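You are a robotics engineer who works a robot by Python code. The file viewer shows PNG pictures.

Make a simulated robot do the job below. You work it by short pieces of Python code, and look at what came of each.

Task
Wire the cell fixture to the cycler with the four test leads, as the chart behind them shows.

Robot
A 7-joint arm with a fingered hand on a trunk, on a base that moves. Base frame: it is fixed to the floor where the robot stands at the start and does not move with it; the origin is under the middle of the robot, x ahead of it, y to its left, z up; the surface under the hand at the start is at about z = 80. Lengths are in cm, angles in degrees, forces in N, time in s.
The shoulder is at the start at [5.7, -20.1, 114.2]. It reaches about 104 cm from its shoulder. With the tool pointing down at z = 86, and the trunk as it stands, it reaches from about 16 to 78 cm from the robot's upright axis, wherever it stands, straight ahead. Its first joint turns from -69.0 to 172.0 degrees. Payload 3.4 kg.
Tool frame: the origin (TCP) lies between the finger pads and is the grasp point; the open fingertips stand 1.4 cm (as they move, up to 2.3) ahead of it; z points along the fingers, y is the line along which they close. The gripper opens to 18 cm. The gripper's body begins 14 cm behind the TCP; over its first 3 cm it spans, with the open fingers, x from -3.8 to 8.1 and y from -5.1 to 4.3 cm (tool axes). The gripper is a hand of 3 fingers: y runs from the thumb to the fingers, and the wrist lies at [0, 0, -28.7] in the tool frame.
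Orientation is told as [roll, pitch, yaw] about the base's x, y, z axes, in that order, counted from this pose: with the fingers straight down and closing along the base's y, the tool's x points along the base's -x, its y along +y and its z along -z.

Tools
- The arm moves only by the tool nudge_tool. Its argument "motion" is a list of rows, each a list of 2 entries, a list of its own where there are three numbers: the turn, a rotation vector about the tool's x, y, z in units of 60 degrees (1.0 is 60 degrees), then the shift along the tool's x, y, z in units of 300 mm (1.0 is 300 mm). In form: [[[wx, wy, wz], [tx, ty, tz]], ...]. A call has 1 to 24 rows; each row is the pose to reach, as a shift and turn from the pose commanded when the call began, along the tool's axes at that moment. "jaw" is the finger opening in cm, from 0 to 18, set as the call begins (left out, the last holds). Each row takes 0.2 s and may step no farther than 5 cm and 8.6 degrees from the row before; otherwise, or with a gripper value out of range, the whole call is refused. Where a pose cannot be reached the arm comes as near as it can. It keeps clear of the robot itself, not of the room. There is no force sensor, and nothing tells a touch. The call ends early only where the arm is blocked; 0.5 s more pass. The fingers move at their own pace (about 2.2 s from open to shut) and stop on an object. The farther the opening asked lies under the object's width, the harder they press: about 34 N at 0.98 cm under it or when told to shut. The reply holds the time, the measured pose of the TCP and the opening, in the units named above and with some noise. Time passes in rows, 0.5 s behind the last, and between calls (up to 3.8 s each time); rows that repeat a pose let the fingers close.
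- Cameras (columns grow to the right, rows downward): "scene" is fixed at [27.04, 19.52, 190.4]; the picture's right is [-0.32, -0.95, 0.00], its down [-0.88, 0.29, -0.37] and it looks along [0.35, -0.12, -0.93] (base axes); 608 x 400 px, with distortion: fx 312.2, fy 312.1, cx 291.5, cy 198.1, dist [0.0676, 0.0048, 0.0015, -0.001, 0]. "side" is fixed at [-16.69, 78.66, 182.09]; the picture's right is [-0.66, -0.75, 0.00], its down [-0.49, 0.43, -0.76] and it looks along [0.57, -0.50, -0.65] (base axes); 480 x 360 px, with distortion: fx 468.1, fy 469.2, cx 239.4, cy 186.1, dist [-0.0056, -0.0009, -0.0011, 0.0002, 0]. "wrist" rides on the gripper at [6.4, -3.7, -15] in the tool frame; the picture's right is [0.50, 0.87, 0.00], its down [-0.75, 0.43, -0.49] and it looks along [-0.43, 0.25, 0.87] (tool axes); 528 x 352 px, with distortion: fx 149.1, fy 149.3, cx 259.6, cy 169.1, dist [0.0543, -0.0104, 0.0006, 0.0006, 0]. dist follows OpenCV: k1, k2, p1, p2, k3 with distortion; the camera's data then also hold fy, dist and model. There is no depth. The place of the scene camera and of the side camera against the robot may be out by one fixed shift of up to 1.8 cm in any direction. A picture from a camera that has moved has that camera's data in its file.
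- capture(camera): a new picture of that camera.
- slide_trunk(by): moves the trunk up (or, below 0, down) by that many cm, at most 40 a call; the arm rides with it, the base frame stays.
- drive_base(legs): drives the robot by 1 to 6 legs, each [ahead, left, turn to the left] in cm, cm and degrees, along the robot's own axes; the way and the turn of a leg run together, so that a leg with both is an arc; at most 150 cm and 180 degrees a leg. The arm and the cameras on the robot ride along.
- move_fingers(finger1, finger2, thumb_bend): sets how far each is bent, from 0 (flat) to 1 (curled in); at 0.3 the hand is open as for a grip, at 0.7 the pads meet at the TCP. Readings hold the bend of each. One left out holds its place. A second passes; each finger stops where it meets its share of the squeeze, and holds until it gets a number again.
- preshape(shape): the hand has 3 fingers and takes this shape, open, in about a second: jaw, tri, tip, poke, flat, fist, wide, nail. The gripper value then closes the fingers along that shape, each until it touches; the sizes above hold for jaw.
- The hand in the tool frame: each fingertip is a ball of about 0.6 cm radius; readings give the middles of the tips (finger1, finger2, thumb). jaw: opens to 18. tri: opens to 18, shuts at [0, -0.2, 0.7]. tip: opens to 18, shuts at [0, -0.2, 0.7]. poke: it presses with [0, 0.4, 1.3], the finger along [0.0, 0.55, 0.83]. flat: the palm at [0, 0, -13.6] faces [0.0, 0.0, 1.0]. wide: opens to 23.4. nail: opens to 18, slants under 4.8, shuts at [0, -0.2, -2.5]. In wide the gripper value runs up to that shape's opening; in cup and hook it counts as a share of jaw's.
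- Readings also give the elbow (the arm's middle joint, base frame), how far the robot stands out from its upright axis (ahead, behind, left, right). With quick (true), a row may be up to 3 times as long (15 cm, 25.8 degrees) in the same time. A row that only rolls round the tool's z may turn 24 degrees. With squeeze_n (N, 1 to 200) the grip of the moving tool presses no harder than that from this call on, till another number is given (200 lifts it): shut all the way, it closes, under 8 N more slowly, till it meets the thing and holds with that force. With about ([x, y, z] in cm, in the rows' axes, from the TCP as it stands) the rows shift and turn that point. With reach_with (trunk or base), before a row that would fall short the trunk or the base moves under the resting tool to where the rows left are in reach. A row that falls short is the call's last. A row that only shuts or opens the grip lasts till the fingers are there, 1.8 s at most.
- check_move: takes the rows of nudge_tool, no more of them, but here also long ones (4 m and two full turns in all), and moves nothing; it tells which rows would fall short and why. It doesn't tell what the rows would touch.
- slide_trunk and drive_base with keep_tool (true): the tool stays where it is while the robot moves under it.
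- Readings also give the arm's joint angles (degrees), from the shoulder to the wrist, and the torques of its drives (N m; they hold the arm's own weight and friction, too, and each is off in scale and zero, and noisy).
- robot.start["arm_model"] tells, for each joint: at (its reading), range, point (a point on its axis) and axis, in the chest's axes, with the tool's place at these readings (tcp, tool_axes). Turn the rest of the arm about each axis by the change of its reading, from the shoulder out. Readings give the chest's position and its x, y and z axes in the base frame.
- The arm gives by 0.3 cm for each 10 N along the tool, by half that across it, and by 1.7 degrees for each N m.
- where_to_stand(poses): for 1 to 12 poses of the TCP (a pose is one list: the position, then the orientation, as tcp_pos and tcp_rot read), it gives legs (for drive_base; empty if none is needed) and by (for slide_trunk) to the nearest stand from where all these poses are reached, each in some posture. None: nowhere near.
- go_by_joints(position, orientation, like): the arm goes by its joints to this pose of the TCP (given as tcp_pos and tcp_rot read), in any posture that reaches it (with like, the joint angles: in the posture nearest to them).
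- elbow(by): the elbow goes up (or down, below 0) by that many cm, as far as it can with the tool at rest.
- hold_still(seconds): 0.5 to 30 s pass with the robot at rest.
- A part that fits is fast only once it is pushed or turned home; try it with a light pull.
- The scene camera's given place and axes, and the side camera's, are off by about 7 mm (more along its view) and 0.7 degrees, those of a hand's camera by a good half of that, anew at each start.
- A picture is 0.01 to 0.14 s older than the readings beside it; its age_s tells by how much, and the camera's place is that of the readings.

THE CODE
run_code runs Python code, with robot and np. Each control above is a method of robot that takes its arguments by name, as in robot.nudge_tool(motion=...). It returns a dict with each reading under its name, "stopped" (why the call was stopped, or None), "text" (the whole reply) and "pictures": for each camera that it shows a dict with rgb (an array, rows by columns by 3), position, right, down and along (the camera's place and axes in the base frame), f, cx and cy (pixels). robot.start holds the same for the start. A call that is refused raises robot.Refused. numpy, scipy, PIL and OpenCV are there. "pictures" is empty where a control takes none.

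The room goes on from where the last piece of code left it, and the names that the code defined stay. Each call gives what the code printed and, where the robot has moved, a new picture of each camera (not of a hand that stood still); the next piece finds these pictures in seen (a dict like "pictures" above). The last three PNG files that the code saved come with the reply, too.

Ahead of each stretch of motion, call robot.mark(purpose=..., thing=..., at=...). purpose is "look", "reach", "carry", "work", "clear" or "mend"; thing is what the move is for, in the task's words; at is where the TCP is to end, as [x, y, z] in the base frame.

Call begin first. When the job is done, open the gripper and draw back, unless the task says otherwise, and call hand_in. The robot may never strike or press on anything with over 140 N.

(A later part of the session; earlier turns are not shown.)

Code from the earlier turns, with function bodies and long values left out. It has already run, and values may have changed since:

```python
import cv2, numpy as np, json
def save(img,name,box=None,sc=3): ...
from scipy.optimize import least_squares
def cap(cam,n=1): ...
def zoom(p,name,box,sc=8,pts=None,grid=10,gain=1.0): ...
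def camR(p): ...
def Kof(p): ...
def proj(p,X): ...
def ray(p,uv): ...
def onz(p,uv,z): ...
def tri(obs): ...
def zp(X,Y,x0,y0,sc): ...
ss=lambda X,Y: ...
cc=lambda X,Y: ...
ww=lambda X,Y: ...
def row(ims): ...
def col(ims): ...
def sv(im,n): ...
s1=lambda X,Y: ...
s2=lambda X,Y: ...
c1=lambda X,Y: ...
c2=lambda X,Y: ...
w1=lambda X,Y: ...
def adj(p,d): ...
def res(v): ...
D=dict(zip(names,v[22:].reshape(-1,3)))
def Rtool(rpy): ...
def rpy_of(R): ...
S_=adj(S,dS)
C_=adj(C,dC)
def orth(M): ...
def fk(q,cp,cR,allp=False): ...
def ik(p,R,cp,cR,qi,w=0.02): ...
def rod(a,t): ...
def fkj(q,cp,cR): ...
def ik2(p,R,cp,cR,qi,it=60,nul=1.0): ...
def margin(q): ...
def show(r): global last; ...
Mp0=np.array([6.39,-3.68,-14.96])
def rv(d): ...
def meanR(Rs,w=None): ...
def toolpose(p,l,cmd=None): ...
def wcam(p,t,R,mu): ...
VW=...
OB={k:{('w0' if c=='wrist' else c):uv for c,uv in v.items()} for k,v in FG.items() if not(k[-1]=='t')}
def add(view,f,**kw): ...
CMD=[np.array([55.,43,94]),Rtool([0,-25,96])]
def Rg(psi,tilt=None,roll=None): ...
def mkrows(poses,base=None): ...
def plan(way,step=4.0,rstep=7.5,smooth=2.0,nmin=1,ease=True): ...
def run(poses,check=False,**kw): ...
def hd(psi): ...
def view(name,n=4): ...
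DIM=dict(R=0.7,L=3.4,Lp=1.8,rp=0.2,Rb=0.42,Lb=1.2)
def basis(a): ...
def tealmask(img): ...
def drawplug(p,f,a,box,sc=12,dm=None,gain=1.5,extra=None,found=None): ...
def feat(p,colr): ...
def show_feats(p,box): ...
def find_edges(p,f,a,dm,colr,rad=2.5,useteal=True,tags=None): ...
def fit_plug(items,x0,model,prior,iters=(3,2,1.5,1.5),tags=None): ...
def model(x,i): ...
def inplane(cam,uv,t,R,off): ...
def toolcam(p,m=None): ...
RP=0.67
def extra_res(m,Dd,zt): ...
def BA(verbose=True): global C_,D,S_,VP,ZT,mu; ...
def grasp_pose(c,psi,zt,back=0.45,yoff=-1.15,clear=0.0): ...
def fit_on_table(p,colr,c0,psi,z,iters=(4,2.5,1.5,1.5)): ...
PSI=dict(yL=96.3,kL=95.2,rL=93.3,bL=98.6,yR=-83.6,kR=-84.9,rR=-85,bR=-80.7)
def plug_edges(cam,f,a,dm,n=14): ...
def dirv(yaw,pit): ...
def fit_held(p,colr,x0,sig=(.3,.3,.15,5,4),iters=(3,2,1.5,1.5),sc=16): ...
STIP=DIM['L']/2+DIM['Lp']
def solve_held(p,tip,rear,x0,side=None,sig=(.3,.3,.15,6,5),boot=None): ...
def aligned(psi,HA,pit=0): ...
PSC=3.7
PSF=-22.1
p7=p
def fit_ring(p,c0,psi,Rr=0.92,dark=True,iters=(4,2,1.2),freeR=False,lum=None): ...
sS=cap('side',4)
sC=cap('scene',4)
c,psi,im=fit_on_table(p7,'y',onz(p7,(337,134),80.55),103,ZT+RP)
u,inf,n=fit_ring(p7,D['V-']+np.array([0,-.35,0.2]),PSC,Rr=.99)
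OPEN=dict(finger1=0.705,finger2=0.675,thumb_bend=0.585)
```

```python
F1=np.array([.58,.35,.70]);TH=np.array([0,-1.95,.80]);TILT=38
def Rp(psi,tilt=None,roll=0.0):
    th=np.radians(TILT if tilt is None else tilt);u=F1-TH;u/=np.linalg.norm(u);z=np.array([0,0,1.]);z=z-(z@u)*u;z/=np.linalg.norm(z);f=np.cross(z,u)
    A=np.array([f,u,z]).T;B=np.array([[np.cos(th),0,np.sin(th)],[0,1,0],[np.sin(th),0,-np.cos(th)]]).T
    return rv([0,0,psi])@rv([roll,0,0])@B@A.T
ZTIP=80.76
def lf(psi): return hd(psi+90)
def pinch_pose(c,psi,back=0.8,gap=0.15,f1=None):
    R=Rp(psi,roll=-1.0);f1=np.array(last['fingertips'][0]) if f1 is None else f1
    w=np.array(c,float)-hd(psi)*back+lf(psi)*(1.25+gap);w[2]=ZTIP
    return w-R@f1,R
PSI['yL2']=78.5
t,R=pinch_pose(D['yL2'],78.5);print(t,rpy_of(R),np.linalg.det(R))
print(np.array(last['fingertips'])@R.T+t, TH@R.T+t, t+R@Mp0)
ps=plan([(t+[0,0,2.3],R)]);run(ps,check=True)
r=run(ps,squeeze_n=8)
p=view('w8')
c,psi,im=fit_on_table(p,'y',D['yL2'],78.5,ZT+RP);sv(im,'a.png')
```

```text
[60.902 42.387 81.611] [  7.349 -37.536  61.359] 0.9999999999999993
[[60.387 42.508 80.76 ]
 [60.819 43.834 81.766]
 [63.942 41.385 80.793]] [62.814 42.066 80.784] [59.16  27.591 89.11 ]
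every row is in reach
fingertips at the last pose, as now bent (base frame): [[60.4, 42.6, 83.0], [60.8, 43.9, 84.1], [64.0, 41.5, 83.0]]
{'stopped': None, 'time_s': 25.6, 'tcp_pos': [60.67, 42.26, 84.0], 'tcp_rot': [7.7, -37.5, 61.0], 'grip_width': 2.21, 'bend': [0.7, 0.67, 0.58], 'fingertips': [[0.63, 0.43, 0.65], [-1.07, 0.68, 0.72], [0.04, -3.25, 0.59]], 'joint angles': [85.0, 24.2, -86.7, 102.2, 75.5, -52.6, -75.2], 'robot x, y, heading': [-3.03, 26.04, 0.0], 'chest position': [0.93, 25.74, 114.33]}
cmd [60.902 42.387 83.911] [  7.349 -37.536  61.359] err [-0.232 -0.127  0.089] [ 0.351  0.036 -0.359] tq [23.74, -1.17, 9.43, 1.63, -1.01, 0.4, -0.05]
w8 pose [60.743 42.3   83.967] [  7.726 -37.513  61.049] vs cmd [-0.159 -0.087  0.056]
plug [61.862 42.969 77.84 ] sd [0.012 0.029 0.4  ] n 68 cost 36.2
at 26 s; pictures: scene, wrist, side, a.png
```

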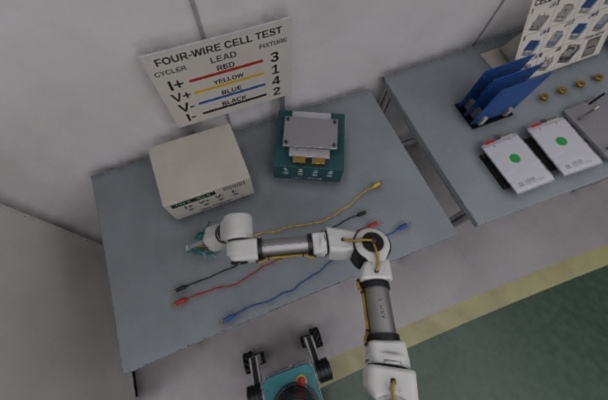

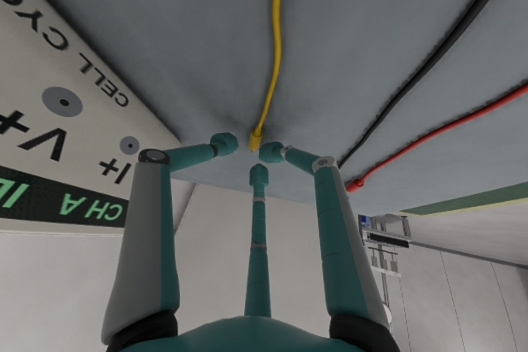

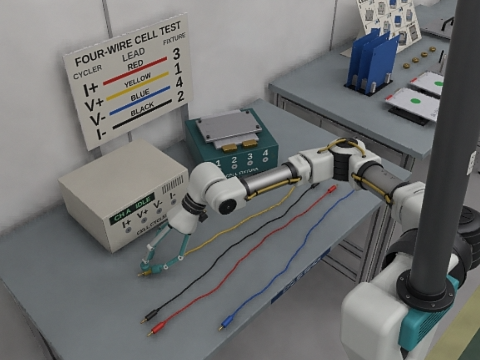

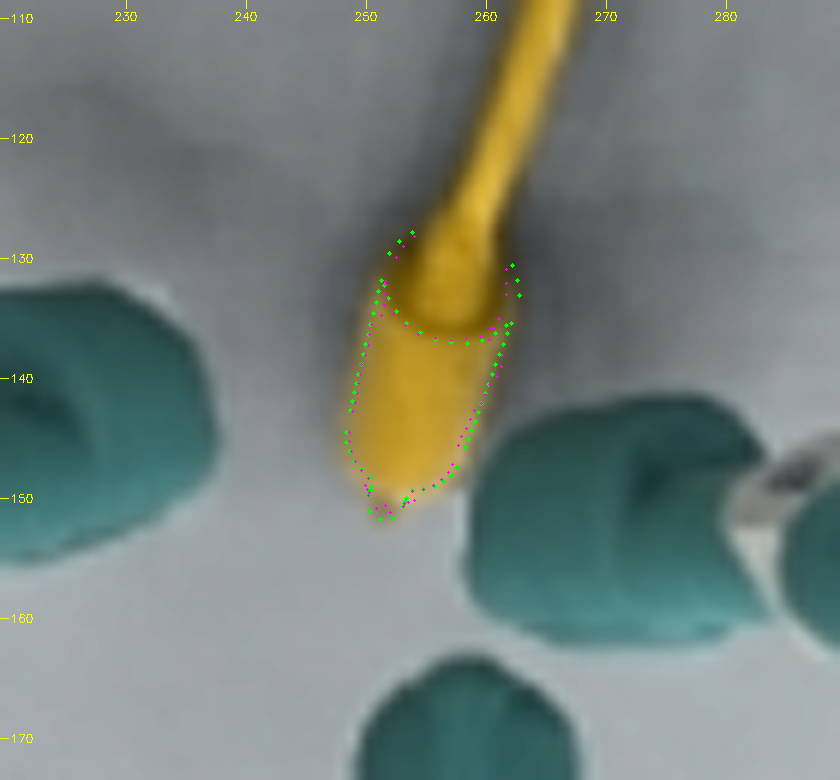

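```python
p8=p;OB['yL2']['w8']=proj(p8,c)[0]
for k in('I+','V+'):
    u,inf,n=fit_ring(p8,D[k],PSC,Rr=1.0,freeR=True);print(k,u,inf['x'],n);OB[k]['w8']=u
cams=BA(False);print(D['yL2'],D['V+'],D['I+'],VP['w8'][0]-VW['w8'][1],VP['w7'][0]-VW['w7'][1])
t,R=pinch_pose(D['yL2'],78.1);off=VP['w8'][0]-CMD[0];print(t,off)
dR=VP['w8'][1]@CMD[1].T
r=run(plan([(t-off+[0,0,-.05],dR.T@R)],step=1.0))
p=view('w9')
c,psi,im=fit_on_table(p,'y',D['yL2'],78.1,ZT+RP);sv(im,'a.png')
def rel_tips(c,a,t,R):
    T=np.array(last['fingertips'])@R.T+t-c;l=np.cross([0,0,1.],a);l/=np.linalg.norm(l);k=np.cross(a,l)
    print('tips (along,left,up) f1,f2,thumb:',(T@np.array([a,l,k]).T).round(2).tolist())
rel_tips(c,hd(psi),*VW['w9'][1:])
```

```text
I+ [129.704 145.154] [0.094 0.162 1.006] 48
V+ [ 63.388 101.946] [0.041 0.163 1.015] 48
cost 46.552628813039306 mu [ 0.302  0.127 -0.352  0.131  0.156  0.449] sd [0.052 0.029 0.075 0.068 0.092 0.098 0.081] ZT 79.99127532196275
I+ I- 5.528541071337063 3.3327661456624185
1 4 5.528335851118599 -22.31661549663083
cyBL cyBR 9.939187218327246 3.611629406556787
fxBL fxBR 8.594491862498968 -22.252767125094422
[61.878 42.86  80.645] [74.867 35.449 85.439] [74.545 40.969 85.439] [ 0.034  0.003 -0.028] [-0.024  0.074  0.047]
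[60.857 42.241 81.611] [-0.124 -0.084  0.028]
{'stopped': None, 'time_s': 26.8, 'tcp_pos': [61.03, 42.26, 81.59], 'tcp_rot': [7.1, -37.7, 61.3], 'grip_width': 2.22, 'bend': [0.7, 0.67, 0.58], 'fingertips': [[0.63, 0.43, 0.65], [-1.07, 0.68, 0.72], [0.04, -3.25, 0.59]], 'joint angles': [83.0, 23.9, -87.7, 101.3, 73.2, -51.1, -75.7], 'robot x, y, heading': [-3.03, 26.04, 0.0], 'chest position': [0.91, 25.74, 114.33]}
cmd [60.981 42.325 81.534] [  6.854 -37.56   61.386] err [ 0.049 -0.065  0.056] [ 0.246 -0.14  -0.086] tq [21.73, -0.62, 8.19, 2.03, -0.76, 0.39, 0.0]
w9 pose [61.062 42.294 81.577] [  7.137 -37.695  61.323] vs cmd [ 0.081 -0.031  0.043]
plug [61.961 42.594 77.387] sd [0.013 0.04  0.533] n 55 cost 34.4
tips (along,left,up) f1,f2,thumb: [[-0.48, 1.34, 0.06], [0.91, 1.21, 1.07], [-0.81, -2.37, 0.11]]
at 27 s; pictures: scene, wrist, side, a.png
```

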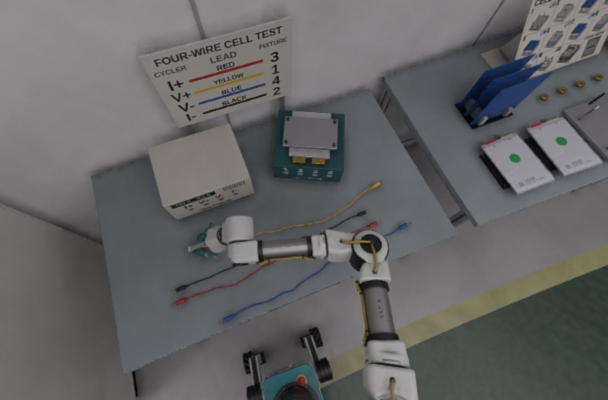

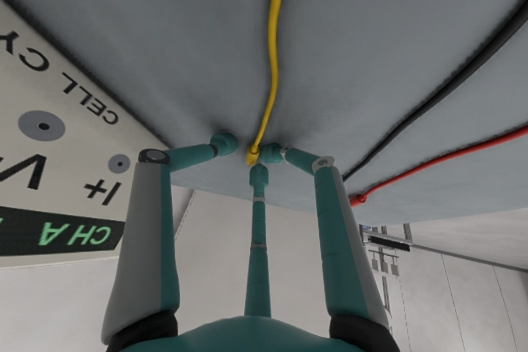

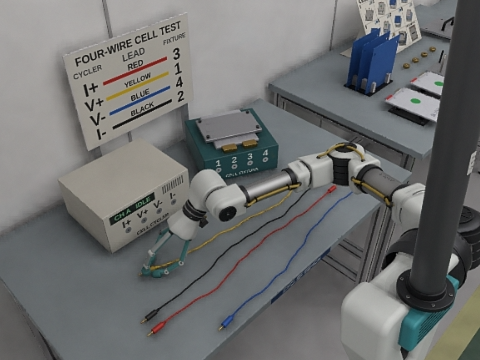

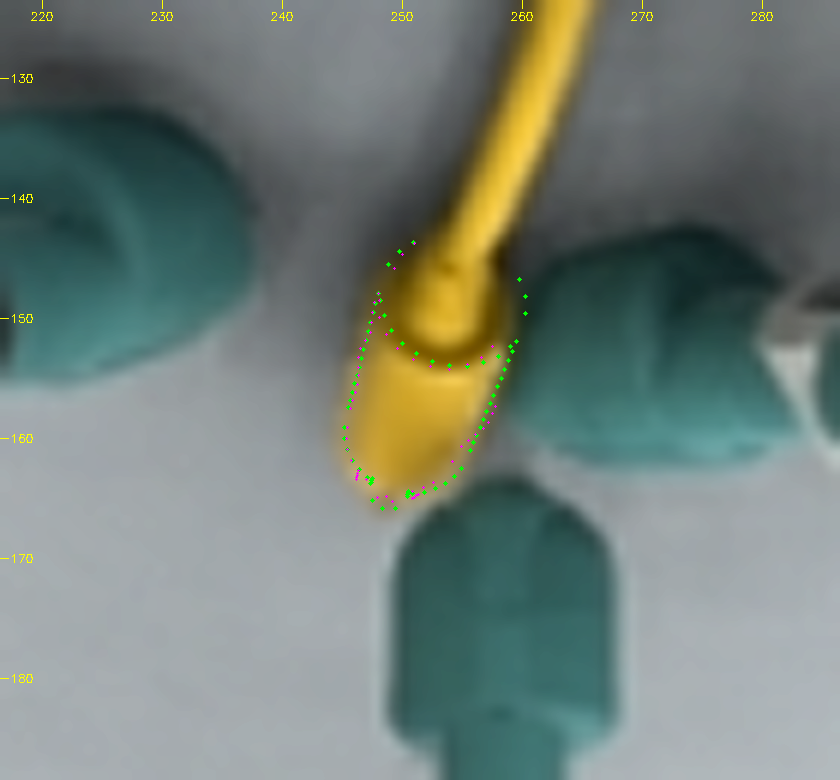

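```python
for k in('I+','V+'):
    u,inf,n=fit_ring(p,D[k],PSC,Rr=1.0,freeR=True);print(k,u,inf['x'],n);OB[k]['w9']=u
p9=p;OB['yL2']['w9']=proj(p9,c)[0]
r=run([(CMD[0]+[0,0,-.3]-hd(78)*.1,CMD[1])])
p=view('w10')
c,psi,im=fit_on_table(p,'y',c,78.1,ZT+RP);sv(im,'a.png')
OB['yL2']['w10']=proj(p,c)[0]
for k in('I+','V+'):
    u,inf,n=fit_ring(p,D[k],PSC,Rr=1.0,freeR=True);print(k,u,inf['x'],n);OB[k]['w10']=u
cams=BA(False);print(D['yL2'],[VP[k][0] for k in('w8','w9','w10')])
rel_tips(D['yL2'],hd(78),*VP['w10'])
```

```text
I+ [119.417 163.427] [-0.023 -0.008  0.991] 48
V+ [ 43.174 125.905] [ 0.004 -0.012  1.001] 48
{'stopped': None, 'time_s': 27.6, 'tcp_pos': [60.99, 42.26, 81.58], 'tcp_rot': [6.7, -38.0, 61.9], 'grip_width': 2.27, 'bend': [0.7, 0.67, 0.58], 'fingertips': [[0.63, 0.43, 0.65], [-1.07, 0.68, 0.72], [-0.02, -3.38, 0.72]], 'joint angles': [82.8, 24.1, -87.7, 101.5, 72.8, -50.8, -75.9], 'robot x, y, heading': [-3.03, 26.04, 0.0], 'chest position': [0.96, 25.79, 114.24]}
cmd [60.96  42.228 81.234] [  6.854 -37.56   61.386] err [0.03  0.032 0.346] [-0.154 -0.44   0.514] tq [19.1, 1.34, 5.52, 0.72, -0.27, -0.82, 0.05]
w10 pose [60.945 42.258 81.593] [  6.67  -38.057  61.913] vs cmd [-0.015  0.031  0.359]
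plug [61.889 42.72  77.115] sd [0.013 0.041 0.555] n 56 cost 36.8
I+ [118.589 162.583] [0.009 0.053 0.993] 48
V+ [ 42.226 124.807] [0.021 0.046 1.002] 48
cost 51.0545329778813 mu [ 0.298  0.122 -0.337  0.119  0.135  0.415] sd [0.051 0.028 0.074 0.066 0.087 0.097 0.077] ZT 79.950129866544
I+ I- 5.521838118067303 3.2872031481216624
1 4 5.522205164782235 -22.28689760747305
cyBL cyBR 9.935853703482463 3.6200213833581785
fxBL fxBR 8.594221345143023 -22.25059983539535
[61.929 42.891 80.587] [array([60.804, 42.316, 83.926]), array([60.997, 42.28 , 81.636]), array([60.949, 42.259, 81.584])]
tips (along,left,up) f1,f2,thumb: [[-0.81, 1.35, 0.14], [0.57, 1.21, 1.16], [-1.06, -2.51, 0.13]]
at 28 s; pictures: scene, wrist, side, a.png
```

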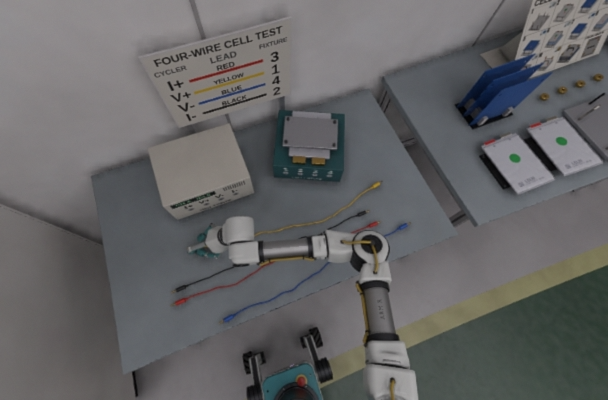

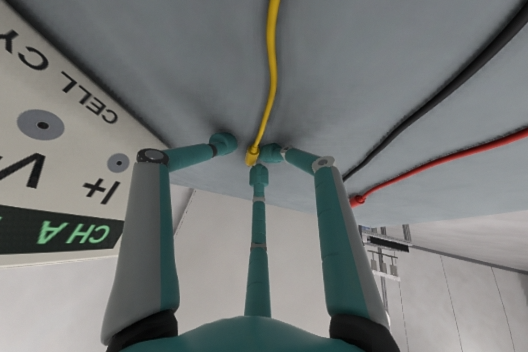

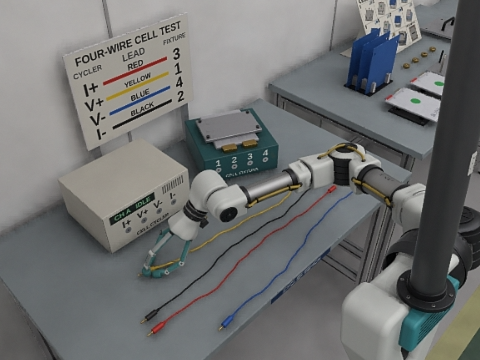

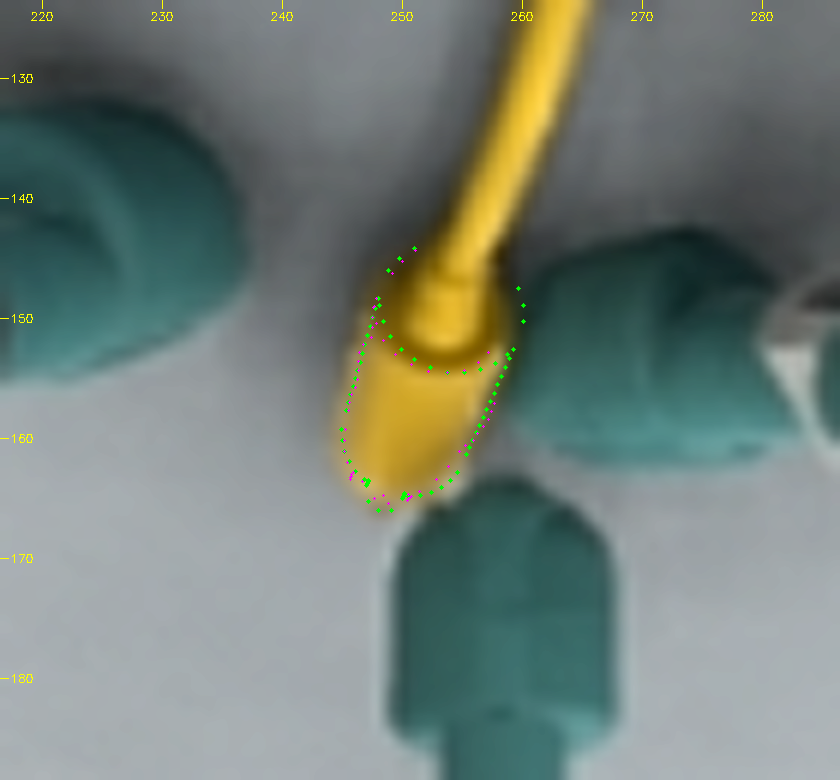

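```python
r=show(robot.move_fingers(finger1=0.705,finger2=0.675,thumb_bend=0.72));print(r['joint torques'])
p=view('w11');p11=p
c,psi,im=fit_on_table(p,'y',D['yL2'],78.1,80.59);sv(im,'a.png')
rel_tips(c,hd(psi),*VW['w11'][1:])
```

```text
{'stopped': None, 'time_s': 28.8, 'tcp_pos': [61.15, 42.1, 81.64], 'tcp_rot': [6.3, -38.2, 62.0], 'grip_width': 2.15, 'bend': [0.7, 0.67, 0.59], 'fingertips': [[0.63, 0.43, 0.65], [-1.07, 0.68, 0.72], [-0.01, -3.16, 0.8]], 'joint angles': [82.8, 24.3, -87.7, 101.6, 72.4, -50.8, -75.7], 'robot x, y, heading': [-3.03, 26.04, 0.0], 'chest position': [0.95, 25.77, 114.24]}
[18.07, -0.92, 5.22, 1.8, 0.3, -0.9, 0.11]
w11 pose [61.136 42.091 81.647] [  6.371 -38.183  61.95 ] vs cmd [ 0.176 -0.137  0.414]
plug [62.112 42.77  77.269] sd [0.013 0.039 0.514] n 55 cost 31.9
tips (along,left,up) f1,f2,thumb: [[-0.87, 1.32, 0.2], [0.51, 1.2, 1.22], [-0.99, -2.33, 0.16]]
at 29 s; pictures: scene, wrist, side, a.png
```

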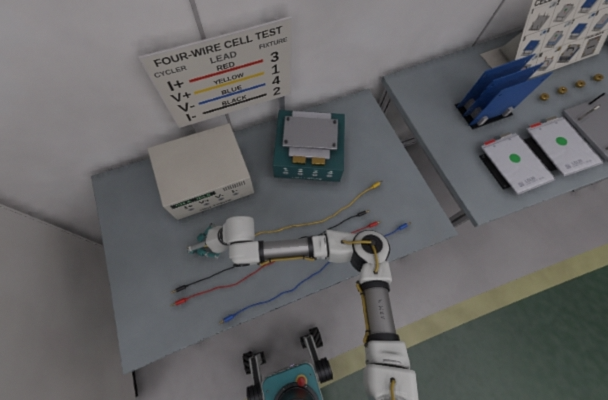

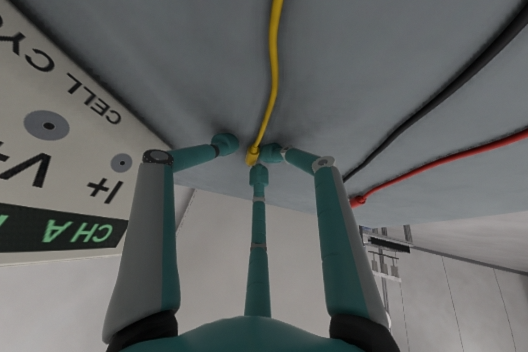

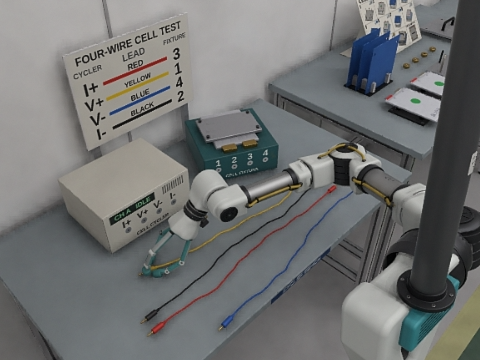

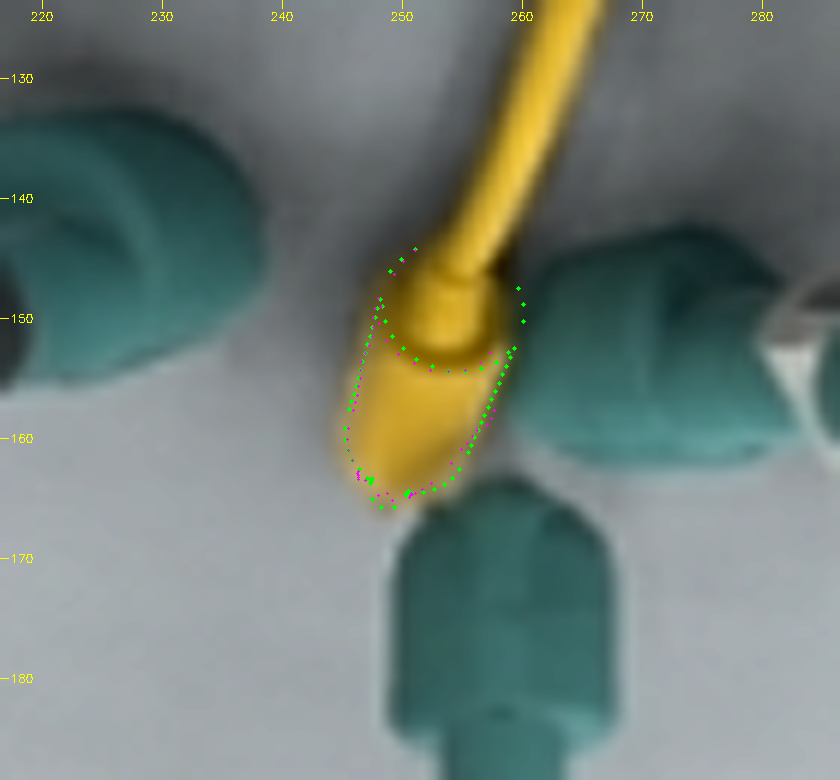

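```python
b=CMD[0]+[0,0,.40]+hd(78)*.05
r=run([(b,CMD[1])]*3)
p=view('w12');p12=p
c,psi,im=fit_on_table(p,'y',c,77.3,80.59);sv(im,'a.png')
rel_tips(c,hd(psi),*VW['w12'][1:])
```

```text
{'stopped': None, 'time_s': 30.0, 'tcp_pos': [60.82, 42.24, 81.89], 'tcp_rot': [7.0, -38.0, 61.5], 'grip_width': 2.02, 'bend': [0.7, 0.67, 0.61], 'fingertips': [[0.63, 0.43, 0.65], [-1.07, 0.68, 0.72], [-0.07, -3.06, 0.89]], 'joint angles': [83.0, 24.1, -87.6, 101.7, 72.9, -51.2, -75.4], 'robot x, y, heading': [-3.03, 26.04, 0.0], 'chest position': [1.0, 25.75, 114.23]}
cmd [60.97  42.276 81.634] [  6.854 -37.56   61.386] err [-0.15  -0.036  0.256] [ 0.146 -0.44   0.114] tq [21.56, -1.64, 8.05, 1.77, -0.32, 0.16, -0.03]
w12 pose [60.861 42.252 81.904] [  6.91  -37.909  61.52 ] vs cmd [-0.109 -0.025  0.27 ]
plug [61.88  43.173 76.846] sd [0.014 0.038 0.565] n 57 cost 40.4
tips (along,left,up) f1,f2,thumb: [[-1.12, 1.3, 0.46], [0.26, 1.19, 1.47], [-1.11, -2.26, 0.37]]
at 30 s; pictures: scene, wrist, side, a.png
```

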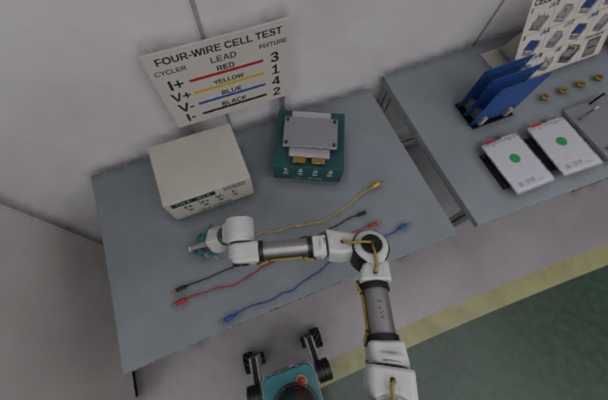

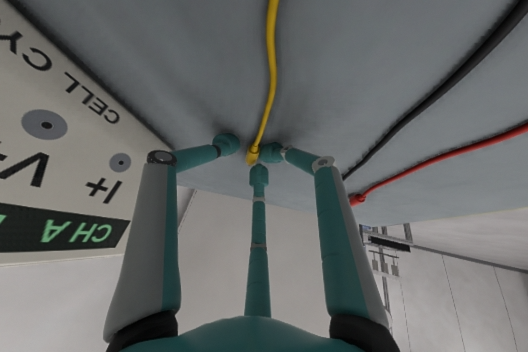

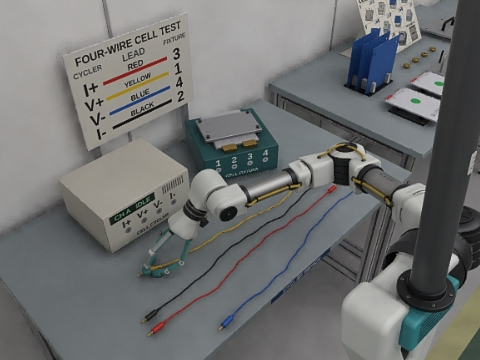

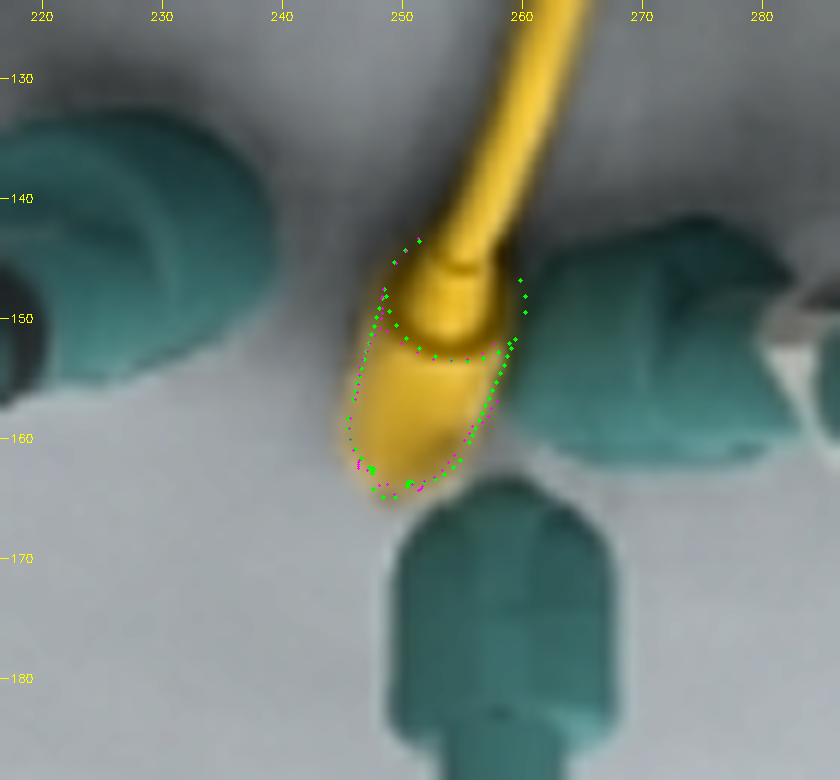

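```python
SIGP=np.r_[.1,.1,.1,.12,.12,.12]
def refine(name,cmd=None,keys=None,verbose=True):
    p0,t,R=VW[name];p=wcam(p0,t,R,mu);obs={}
    for k in keys or ['I+','V+','V-','I-','1','2','3','4']:
        cy=k[0] in'IV';psi=PSC if cy else PSF;d=D[k]-p['position']
        if d@p['along']<3 or d@hd(psi)<2 or np.linalg.norm(d)>38: continue
        u=proj(p,D[k])[0]
        if not(12<u[0]<515 and 12<u[1]<340) or d@p['along']/np.linalg.norm(d)<.5: continue
        uu,inf,n=fit_ring(p,D[k],psi,Rr=1.0,dark=cy)
        if n>=20 and np.abs(inf['x'][:2]).max()<.45: obs[k]=(uu,.15 if n>40 else .3,n)
    def res(d):
        q=wcam(p0,t+d[:3],rv(d[3:])@R,mu)
        return np.concatenate([d/SIGP]+[(proj(q,D[k])[0]-u)/sg for k,(u,sg,n) in obs.items()])
    o=least_squares(res,np.zeros(6),loss='soft_l1');d=o.x;VP[name]=(t+d[:3],rv(d[3:])@R)
    if verbose:print(name,'refined',VP[name][0],'d',d,'cost',round(o.cost,1),{k:v[2] for k,v in obs.items()})
    return wcam(p0,*VP[name],mu),obs
PSC=3.45
for n in('w8','w9','w10','w11','w12'):
    p,obs=refine(n)
    c,psi,im=fit_on_table(p,'y',D['yL2'],77.3,80.59)
rel_tips(D['yL2'],hd(77.5),*VP['w12'])
```

```text
w8 refined [60.805 42.316 83.922] d [ 0.062  0.017 -0.046  0.006  0.017 -0.009] cost 0.4 {'I+': np.int64(48), 'V+': np.int64(48)}
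plug [61.904 42.872 77.818] sd [0.012 0.029 0.398] n 68 cost 37.0
w9 refined [61.017 42.275 81.614] d [-0.044 -0.019  0.037 -0.023 -0.017  0.009] cost 0.3 {'I+': np.int64(48), 'V+': np.int64(48)}
plug [61.967 42.786 77.443] sd [0.013 0.038 0.536] n 56 cost 34.9
w10 refined [60.93  42.238 81.572] d [-0.015 -0.02  -0.021 -0.017  0.005  0.002] cost 0.1 {'I+': np.int64(48), 'V+': np.int64(48)}
plug [61.898 42.807 77.21 ] sd [0.013 0.04  0.556] n 56 cost 36.2
w11 refined [61.071 42.107 81.618] d [-0.065  0.016 -0.029 -0.04   0.002  0.019] cost 0.5 {'I+': np.int64(48), 'V+': np.int64(48)}
plug [62.033 42.727 77.219] sd [0.013 0.039 0.512] n 55 cost 32.2
w12 refined [60.918 42.166 81.754] d [ 0.056 -0.086 -0.15  -0.02   0.033 -0.017] cost 1.5 {'I+': np.int64(48), 'V+': np.int64(48)}
plug [61.867 42.786 76.604] sd [0.014 0.038 0.596] n 57 cost 42.0
tips (along,left,up) f1,f2,thumb: [[-0.92, 1.35, 0.31], [0.47, 1.22, 1.32], [-0.94, -2.21, 0.22]]
at 30 s; pictures: none, as the robot has not moved
```

```python
r=show(robot.move_fingers(thumb_bend=0.72));print(r['joint torques'])
view('w13');p,obs=refine('w13');p13=p
c,psi,im=fit_on_table(p,'y',c,77.3,80.59);sv(im,'a.png')
rel_tips(c,hd(psi),*VP['w13'])
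```

```text
{'stopped': None, 'time_s': 31.4, 'tcp_pos': [60.88, 42.13, 81.58], 'tcp_rot': [7.2, -37.6, 61.4], 'grip_width': 0.96, 'bend': [0.7, 0.67, 0.65], 'fingertips': [[0.63, 0.43, 0.65], [-1.07, 0.68, 0.72], [-0.06, -1.84, 0.79]], 'joint angles': [82.9, 24.1, -87.7, 101.5, 73.1, -51.2, -75.6], 'robot x, y, heading': [-3.03, 26.04, 0.0], 'chest position': [0.99, 25.68, 114.33]}
[22.87, -1.56, 9.51, 1.64, -0.8, 0.46, -0.12]
w13 pose [60.901 42.173 81.575] [  7.224 -37.612  61.379] vs cmd [-0.069 -0.103 -0.059]
w13 refined [60.891 42.214 81.562] d [-0.01   0.041 -0.013 -0.013  0.003  0.01 ] cost 0.1 {'I+': np.int64(48), 'V+': np.int64(48)}
plug [61.705 42.825 77.183] sd [0.023 0.042 0.59 ] n 39 cost 22.8
tips (along,left,up) f1,f2,thumb: [[-0.77, 1.18, 0.12], [0.62, 1.06, 1.13], [-0.6, -1.18, 0.2]]
at 31 s; pictures: scene, wrist, side, a.png
```

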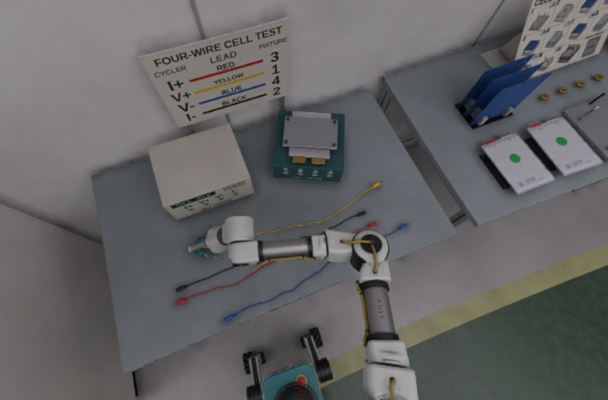

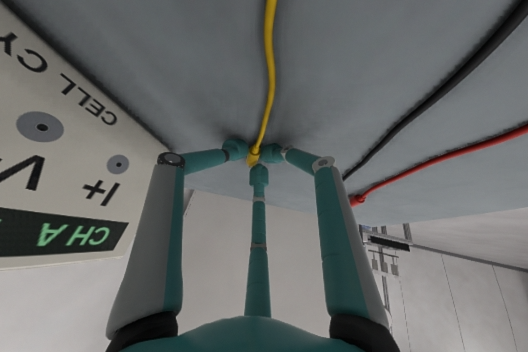

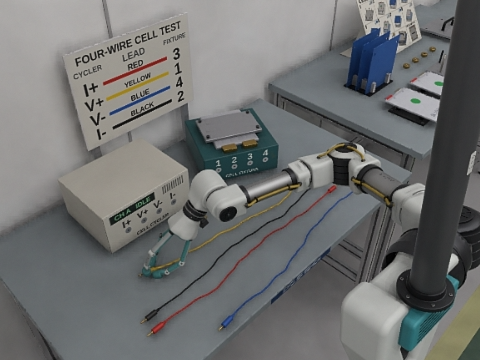

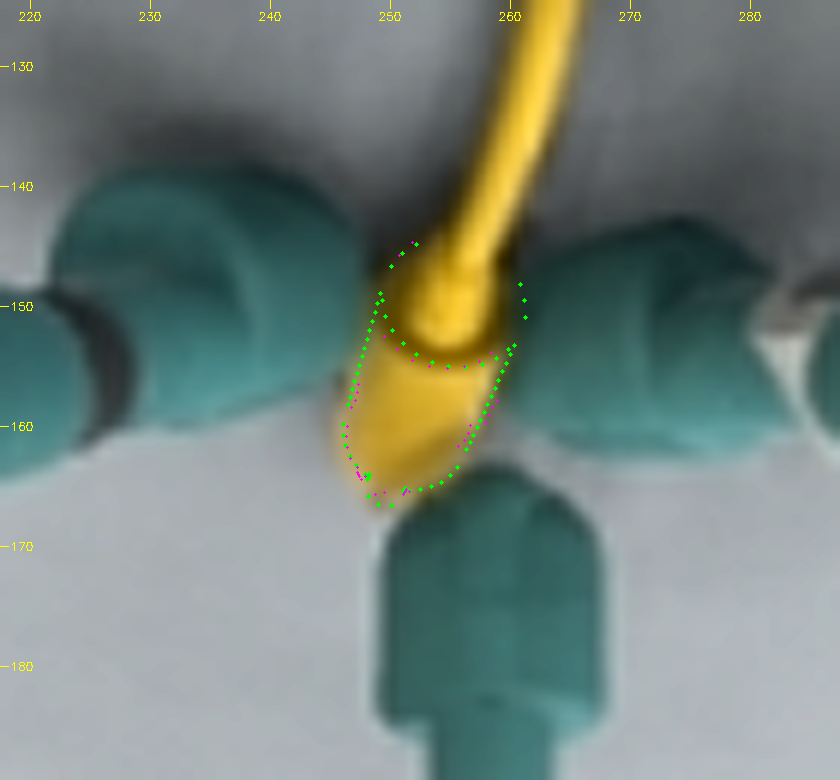

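```python
robot.mark(purpose='carry',thing='yellow lead plug to cycler V+',at=[69.5,36,86.4])
c13,psi13=c.copy(),psi;t13,R13=VP['w13'];HC0=(c13-t13)@R13;HA0=hd(psi13)@R13
b=CMD[0].copy();R=CMD[1]
r=run([(b+[0,0,z],R) for z in(.6,1.4,2.4,3.7,4.8,5.2)])
view('w14');p,obs=refine('w14');p14=p;t,R=VP['w14']
def held_pred(p,t,R,HC,HA,extra=None):
    c=t+R@HC;a=R@HA;u=proj(p,c)[0]
    return drawplug(p,c+a*DIM['L']/2,a,(u[0]-26,u[1]-22,u[0]+26,u[1]+22),16,extra=extra)
sv(held_pred(p,t,R,HC0,HA0),'a.png')
sS=cap('side',4);c=t+R@HC0;a=R@HA0;u=proj(S_,c)[0]
zoom(sS,'b.png',(u[0]-25,u[1]-20,u[0]+25,u[1]+20),18,pts=proj(S_,[c+a*k for k in(STIP,1.475,-1.475,-2.7)]),gain=1.5)
```

```text
{'stopped': None, 'time_s': 33.1, 'tcp_pos': [60.94, 42.23, 86.75], 'tcp_rot': [7.3, -37.7, 61.3], 'grip_width': 0.84, 'bend': [0.68, 0.67, 0.66], 'fingertips': [[1.13, 0.4, 0.81], [-1.07, 0.68, 0.72], [0.0, -1.66, 0.74]], 'joint angles': [87.3, 24.4, -85.7, 103.1, 77.4, -54.3, -74.7], 'robot x, y, heading': [-3.03, 26.04, 0.0], 'chest position': [0.99, 25.69, 114.37]}
cmd [60.97  42.276 86.834] [  6.854 -37.56   61.386] err [-0.03  -0.046 -0.084] [ 0.446 -0.14  -0.086] tq [24.12, -1.27, 10.11, 1.15, -0.87, 0.51, -0.1]
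w14 pose [61.005 42.229 86.738] [  7.257 -37.71   61.305] vs cmd [ 0.034 -0.048 -0.096]
w14 refined [60.954 42.248 86.749] d [-0.05   0.019  0.011 -0.028 -0.004  0.027] cost 0.3 {'I+': np.int64(48), 'V+': np.int64(48)}
at 33 s; pictures: scene, wrist, side, a.png, b.png
```

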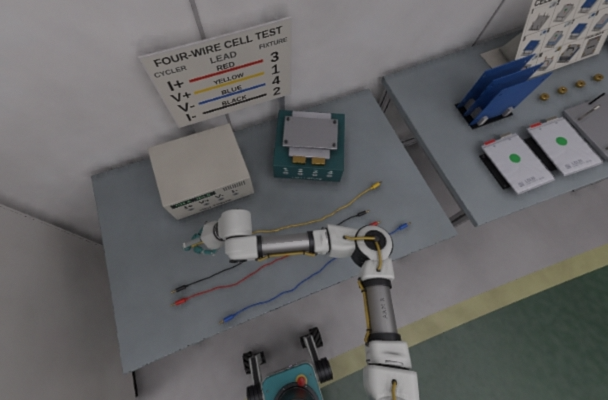

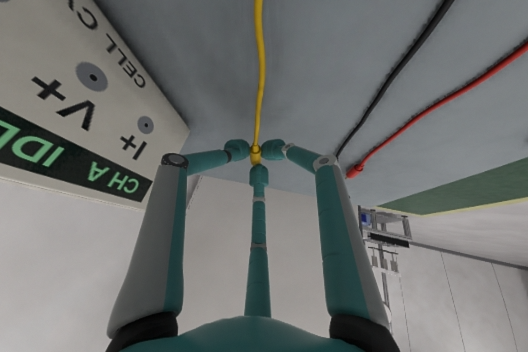

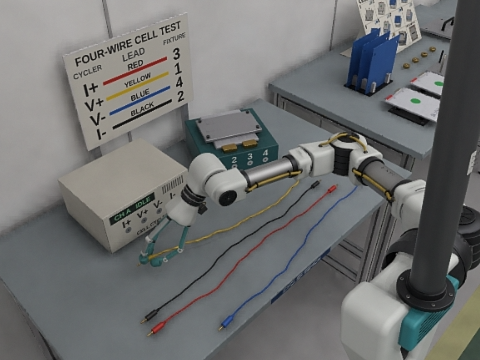

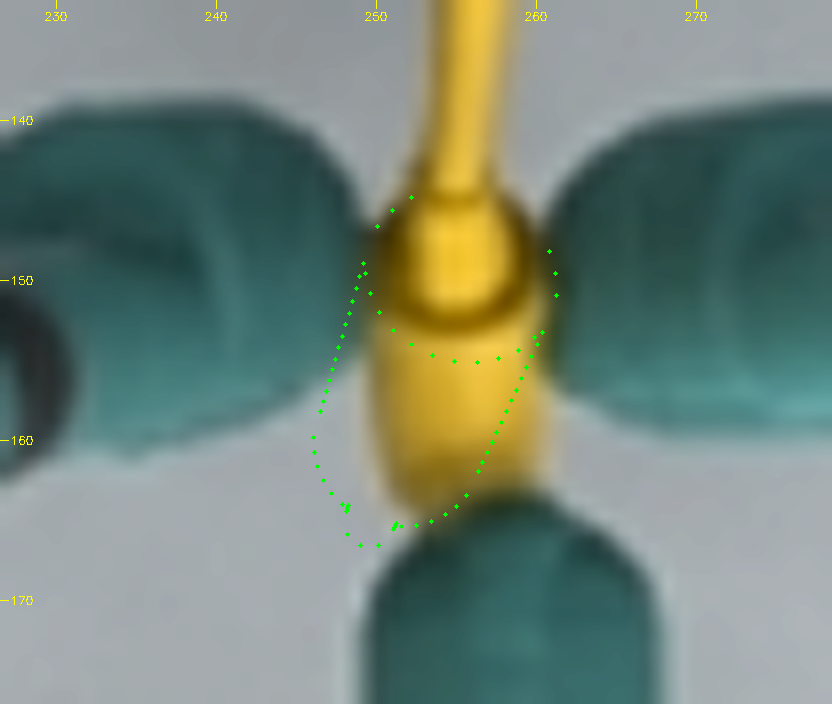

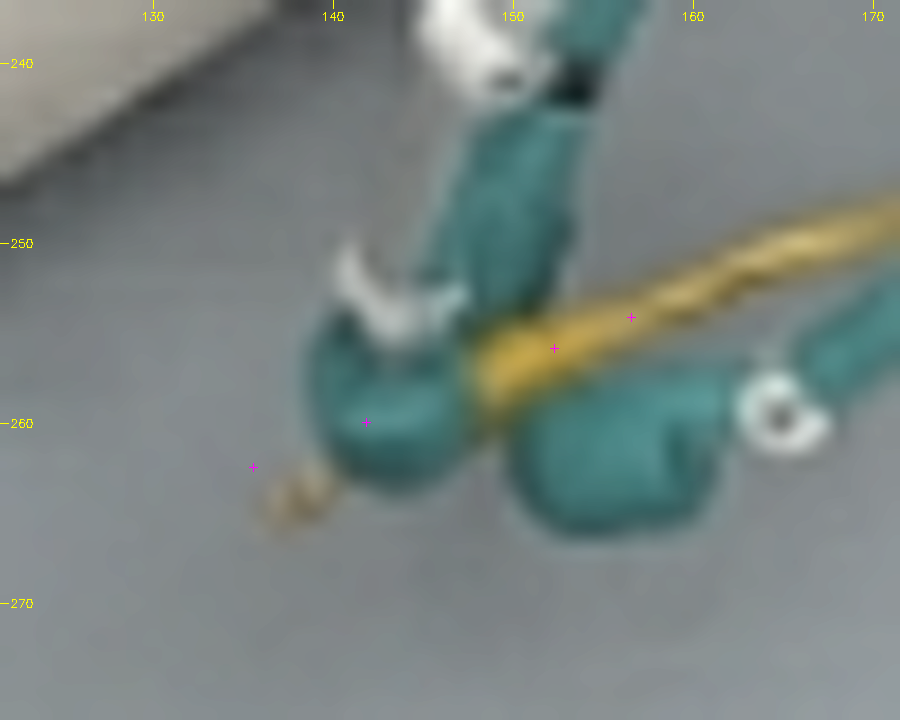

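```python
def fit_held2(p,colr,x0,sig=(.3,.3,.3,8,5),side=None,tags=('side','front','rear','rear2'),iters=(3,2,1.5,1.2),tips=None,sc=16):
    def model(x,i): a=dirv(x[3],x[4]);return x[:3]+a*DIM['L']/2,a,DIM
    x0=np.array(x0,float)
    def prior(x):
        r=[(x-x0)/np.array(sig)];a=dirv(x[3],x[4])
        if side:
            for k,uv in side:r.append((proj(S_,x[:3]+a*k)[0]-uv)/.4)
        return np.concatenate(r)
    x,sd,E,o=fit_plug([(p,colr)],x0,model,prior,iters,tags=tags)
    f,a,_=model(x,0);u=proj(p,x[:3])[0]
    print('held',x,'sd',sd,'n',E[0][0].sum(),'cost',round(o.cost,1),'tip',f+a*DIM['Lp'],proj(p,f+a*(DIM['Lp']-.2)))
    return x,drawplug(p,f,a,(u[0]-22,u[1]-20,u[0]+22,u[1]+20),sc,found=E[0][1][E[0][0]])
x14,im=fit_held2(p14,'y',np.r_[c+lf(77)*.25,89,0],sc=20)
a=dirv(*x14[3:]);rel_tips(x14[:3],a,t,R)
sv(im,'a.png')
u=proj(S_,x14[:3])[0]
zoom(sS,'b.png',(u[0]-25,u[1]-20,u[0]+25,u[1]+20),18,pts=proj(S_,[x14[:3]+a*k for k in(STIP,1.475,-1.475,-2.7)]),gain=1.5)
sC=cap('scene',4);u=proj(C_,x14[:3])[0]
zoom(sC,'c.png',(u[0]-25,u[1]-20,u[0]+25,u[1]+20),18,pts=proj(C_,[x14[:3]+a*k for k in(STIP,1.475,-1.475,-2.7)]),gain=1.7)
```

```text
held [61.775 44.007 85.02  89.57   0.35 ] sd [0.045 0.285 0.144 0.683 1.093] n 35 cost 9.9 tip [61.799 47.232 85.04 ] [[255.613 165.165]]
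tips (along,left,up) f1,f2,thumb: [[-1.91, 1.45, 0.45], [-0.31, 0.9, 1.89], [-1.99, -0.83, 1.0]]
at 33 s; pictures: a.png, b.png, c.png
```

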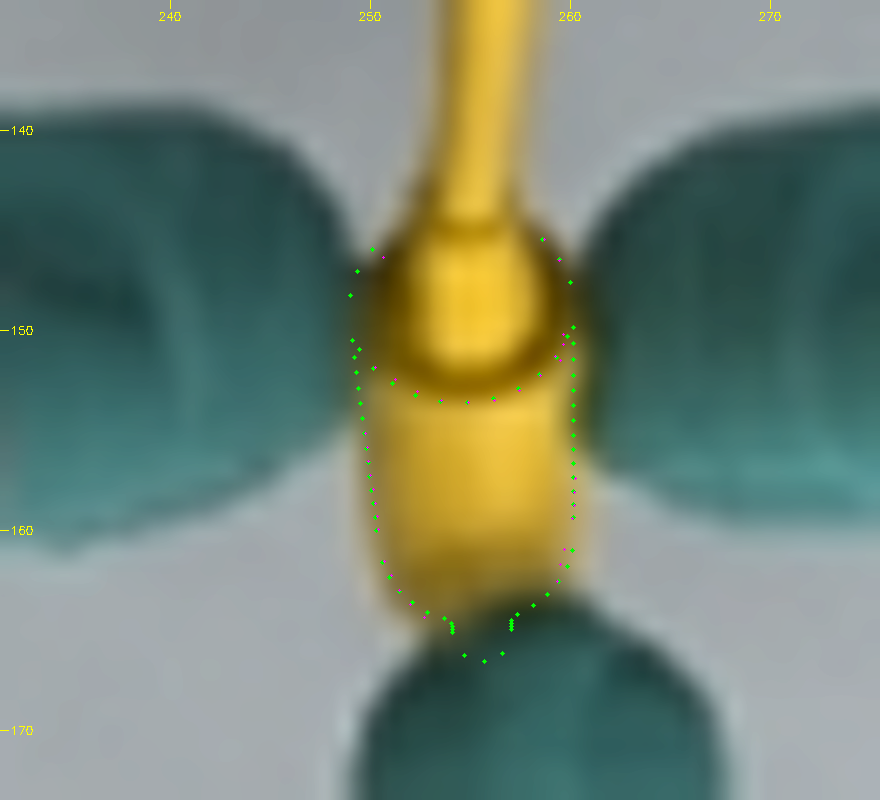

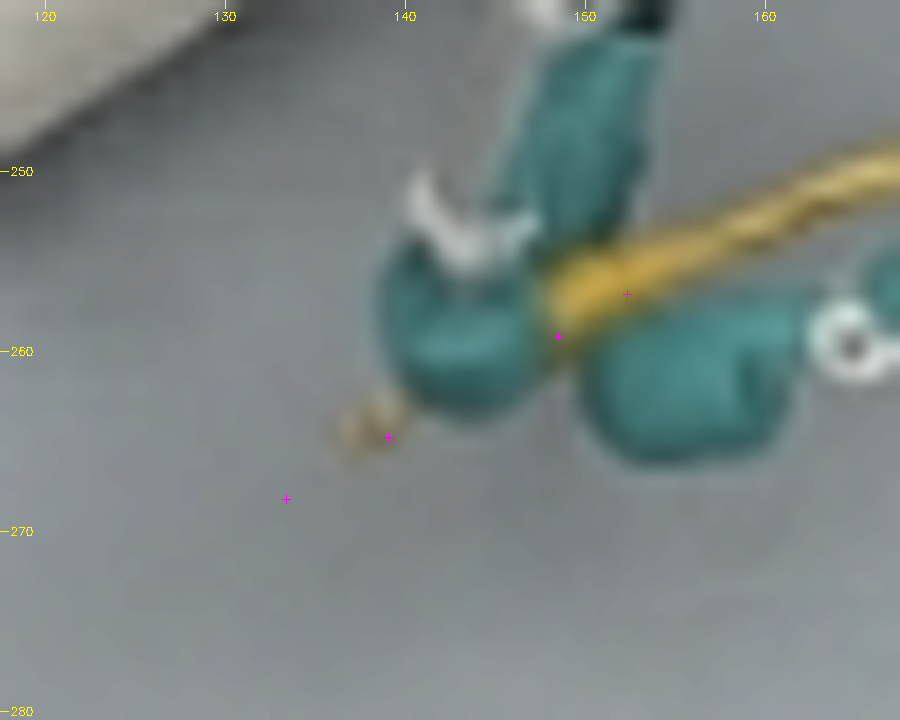

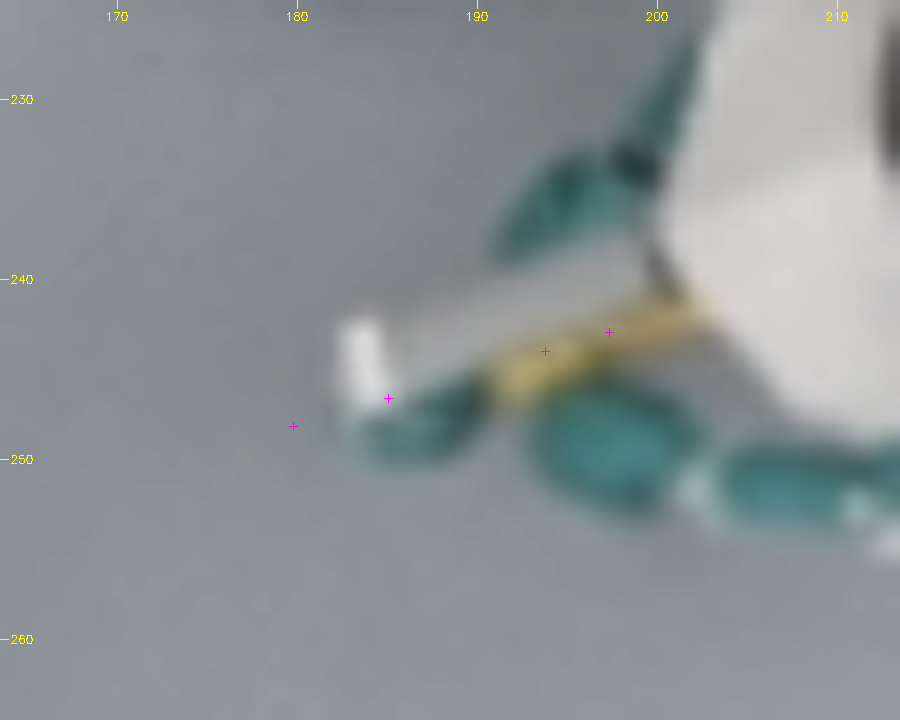

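```python
def fit_held2(p,colr,x0,t,R,side=None,along=-0.72,sal=.15,tags=('side','front','rear','rear2'),iters=(3,2,1.5,1.2),sc=18,sig=(.5,.5,.5,8,5),extra=None,pts=None):
    def model(x,i): a=dirv(x[3],x[4]);return x[:3]+a*DIM['L']/2,a,dict(DIM,R=x[5])
    x0=np.r_[x0[:5],.66];T=np.array(last['fingertips'])@R.T+t;m=(T[0]+T[2])/2
    def prior(x):
        a=dirv(x[3],x[4]);r=[(x-x0)/np.r_[sig,.04],[((m-x[:3])@a-along)/sal]]
        if side:
            for k,uv in side:r.append((proj(S_,x[:3]+a*k)[0]-uv)/.4)
        if pts:
            for k,uv,sg in pts:r.append((proj(p,x[:3]+a*k)[0]-uv)/sg)
        return np.concatenate(r)
    x,sd,E,o=fit_plug([(p,colr)],x0,model,prior,iters,tags=tags)
    f,a,dm=model(x,0);u=proj(p,x[:3])[0]
    print('held',x,'sd',sd,'n',E[0][0].sum(),'cost',round(o.cost,1),'tip',f+a*DIM['Lp'],proj(p,f+a*(DIM['Lp']-.2)))
    rel_tips(x[:3],a,t,R)
    return x,drawplug(p,f,a,(u[0]-22,u[1]-20,u[0]+22,u[1]+22),sc,dm=dm,found=E[0][1][E[0][0]],extra=extra)
x14,im=fit_held2(p14,'y',np.r_[c+lf(77)*.25,89,0],t,R)
x14,im=fit_held2(p14,'y',np.r_[c+lf(77)*.25,89,0],t,R,side=[(STIP,(136.6,264.9))])
a=dirv(*x14[3:5]);sv(im,'a.png');u=proj(S_,x14[:3])[0]
zoom(sS,'b.png',(u[0]-25,u[1]-20,u[0]+25,u[1]+20),18,pts=proj(S_,[x14[:3]+a*k for k in(STIP,1.475,-1.475,-2.7)]),gain=1.5)
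print(proj(S_,D['yL2']+hd(77.8)*STIP))
```

```text
held [61.562 42.804 85.709 89.102 -1.126  0.615] sd [0.028 0.143 0.082 0.606 0.806 0.013] n 37 cost 5.1 tip [61.613 46.028 85.645] [[255.614 165.501]]
tips (along,left,up) f1,f2,thumb: [[-0.71, 1.24, -0.26], [0.86, 0.7, 1.21], [-0.78, -1.04, 0.28]]
held [61.579 42.906 85.655 89.077 -0.876  0.617] sd [0.021 0.105 0.06  0.601 0.802 0.012] n 37 cost 5.7 tip [61.631 46.131 85.605] [[255.582 165.54 ]]
tips (along,left,up) f1,f2,thumb: [[-0.82, 1.26, -0.2], [0.76, 0.72, 1.26], [-0.89, -1.03, 0.33]]
[[138.031 274.67 ]]
at 33 s; pictures: a.png, b.png
```

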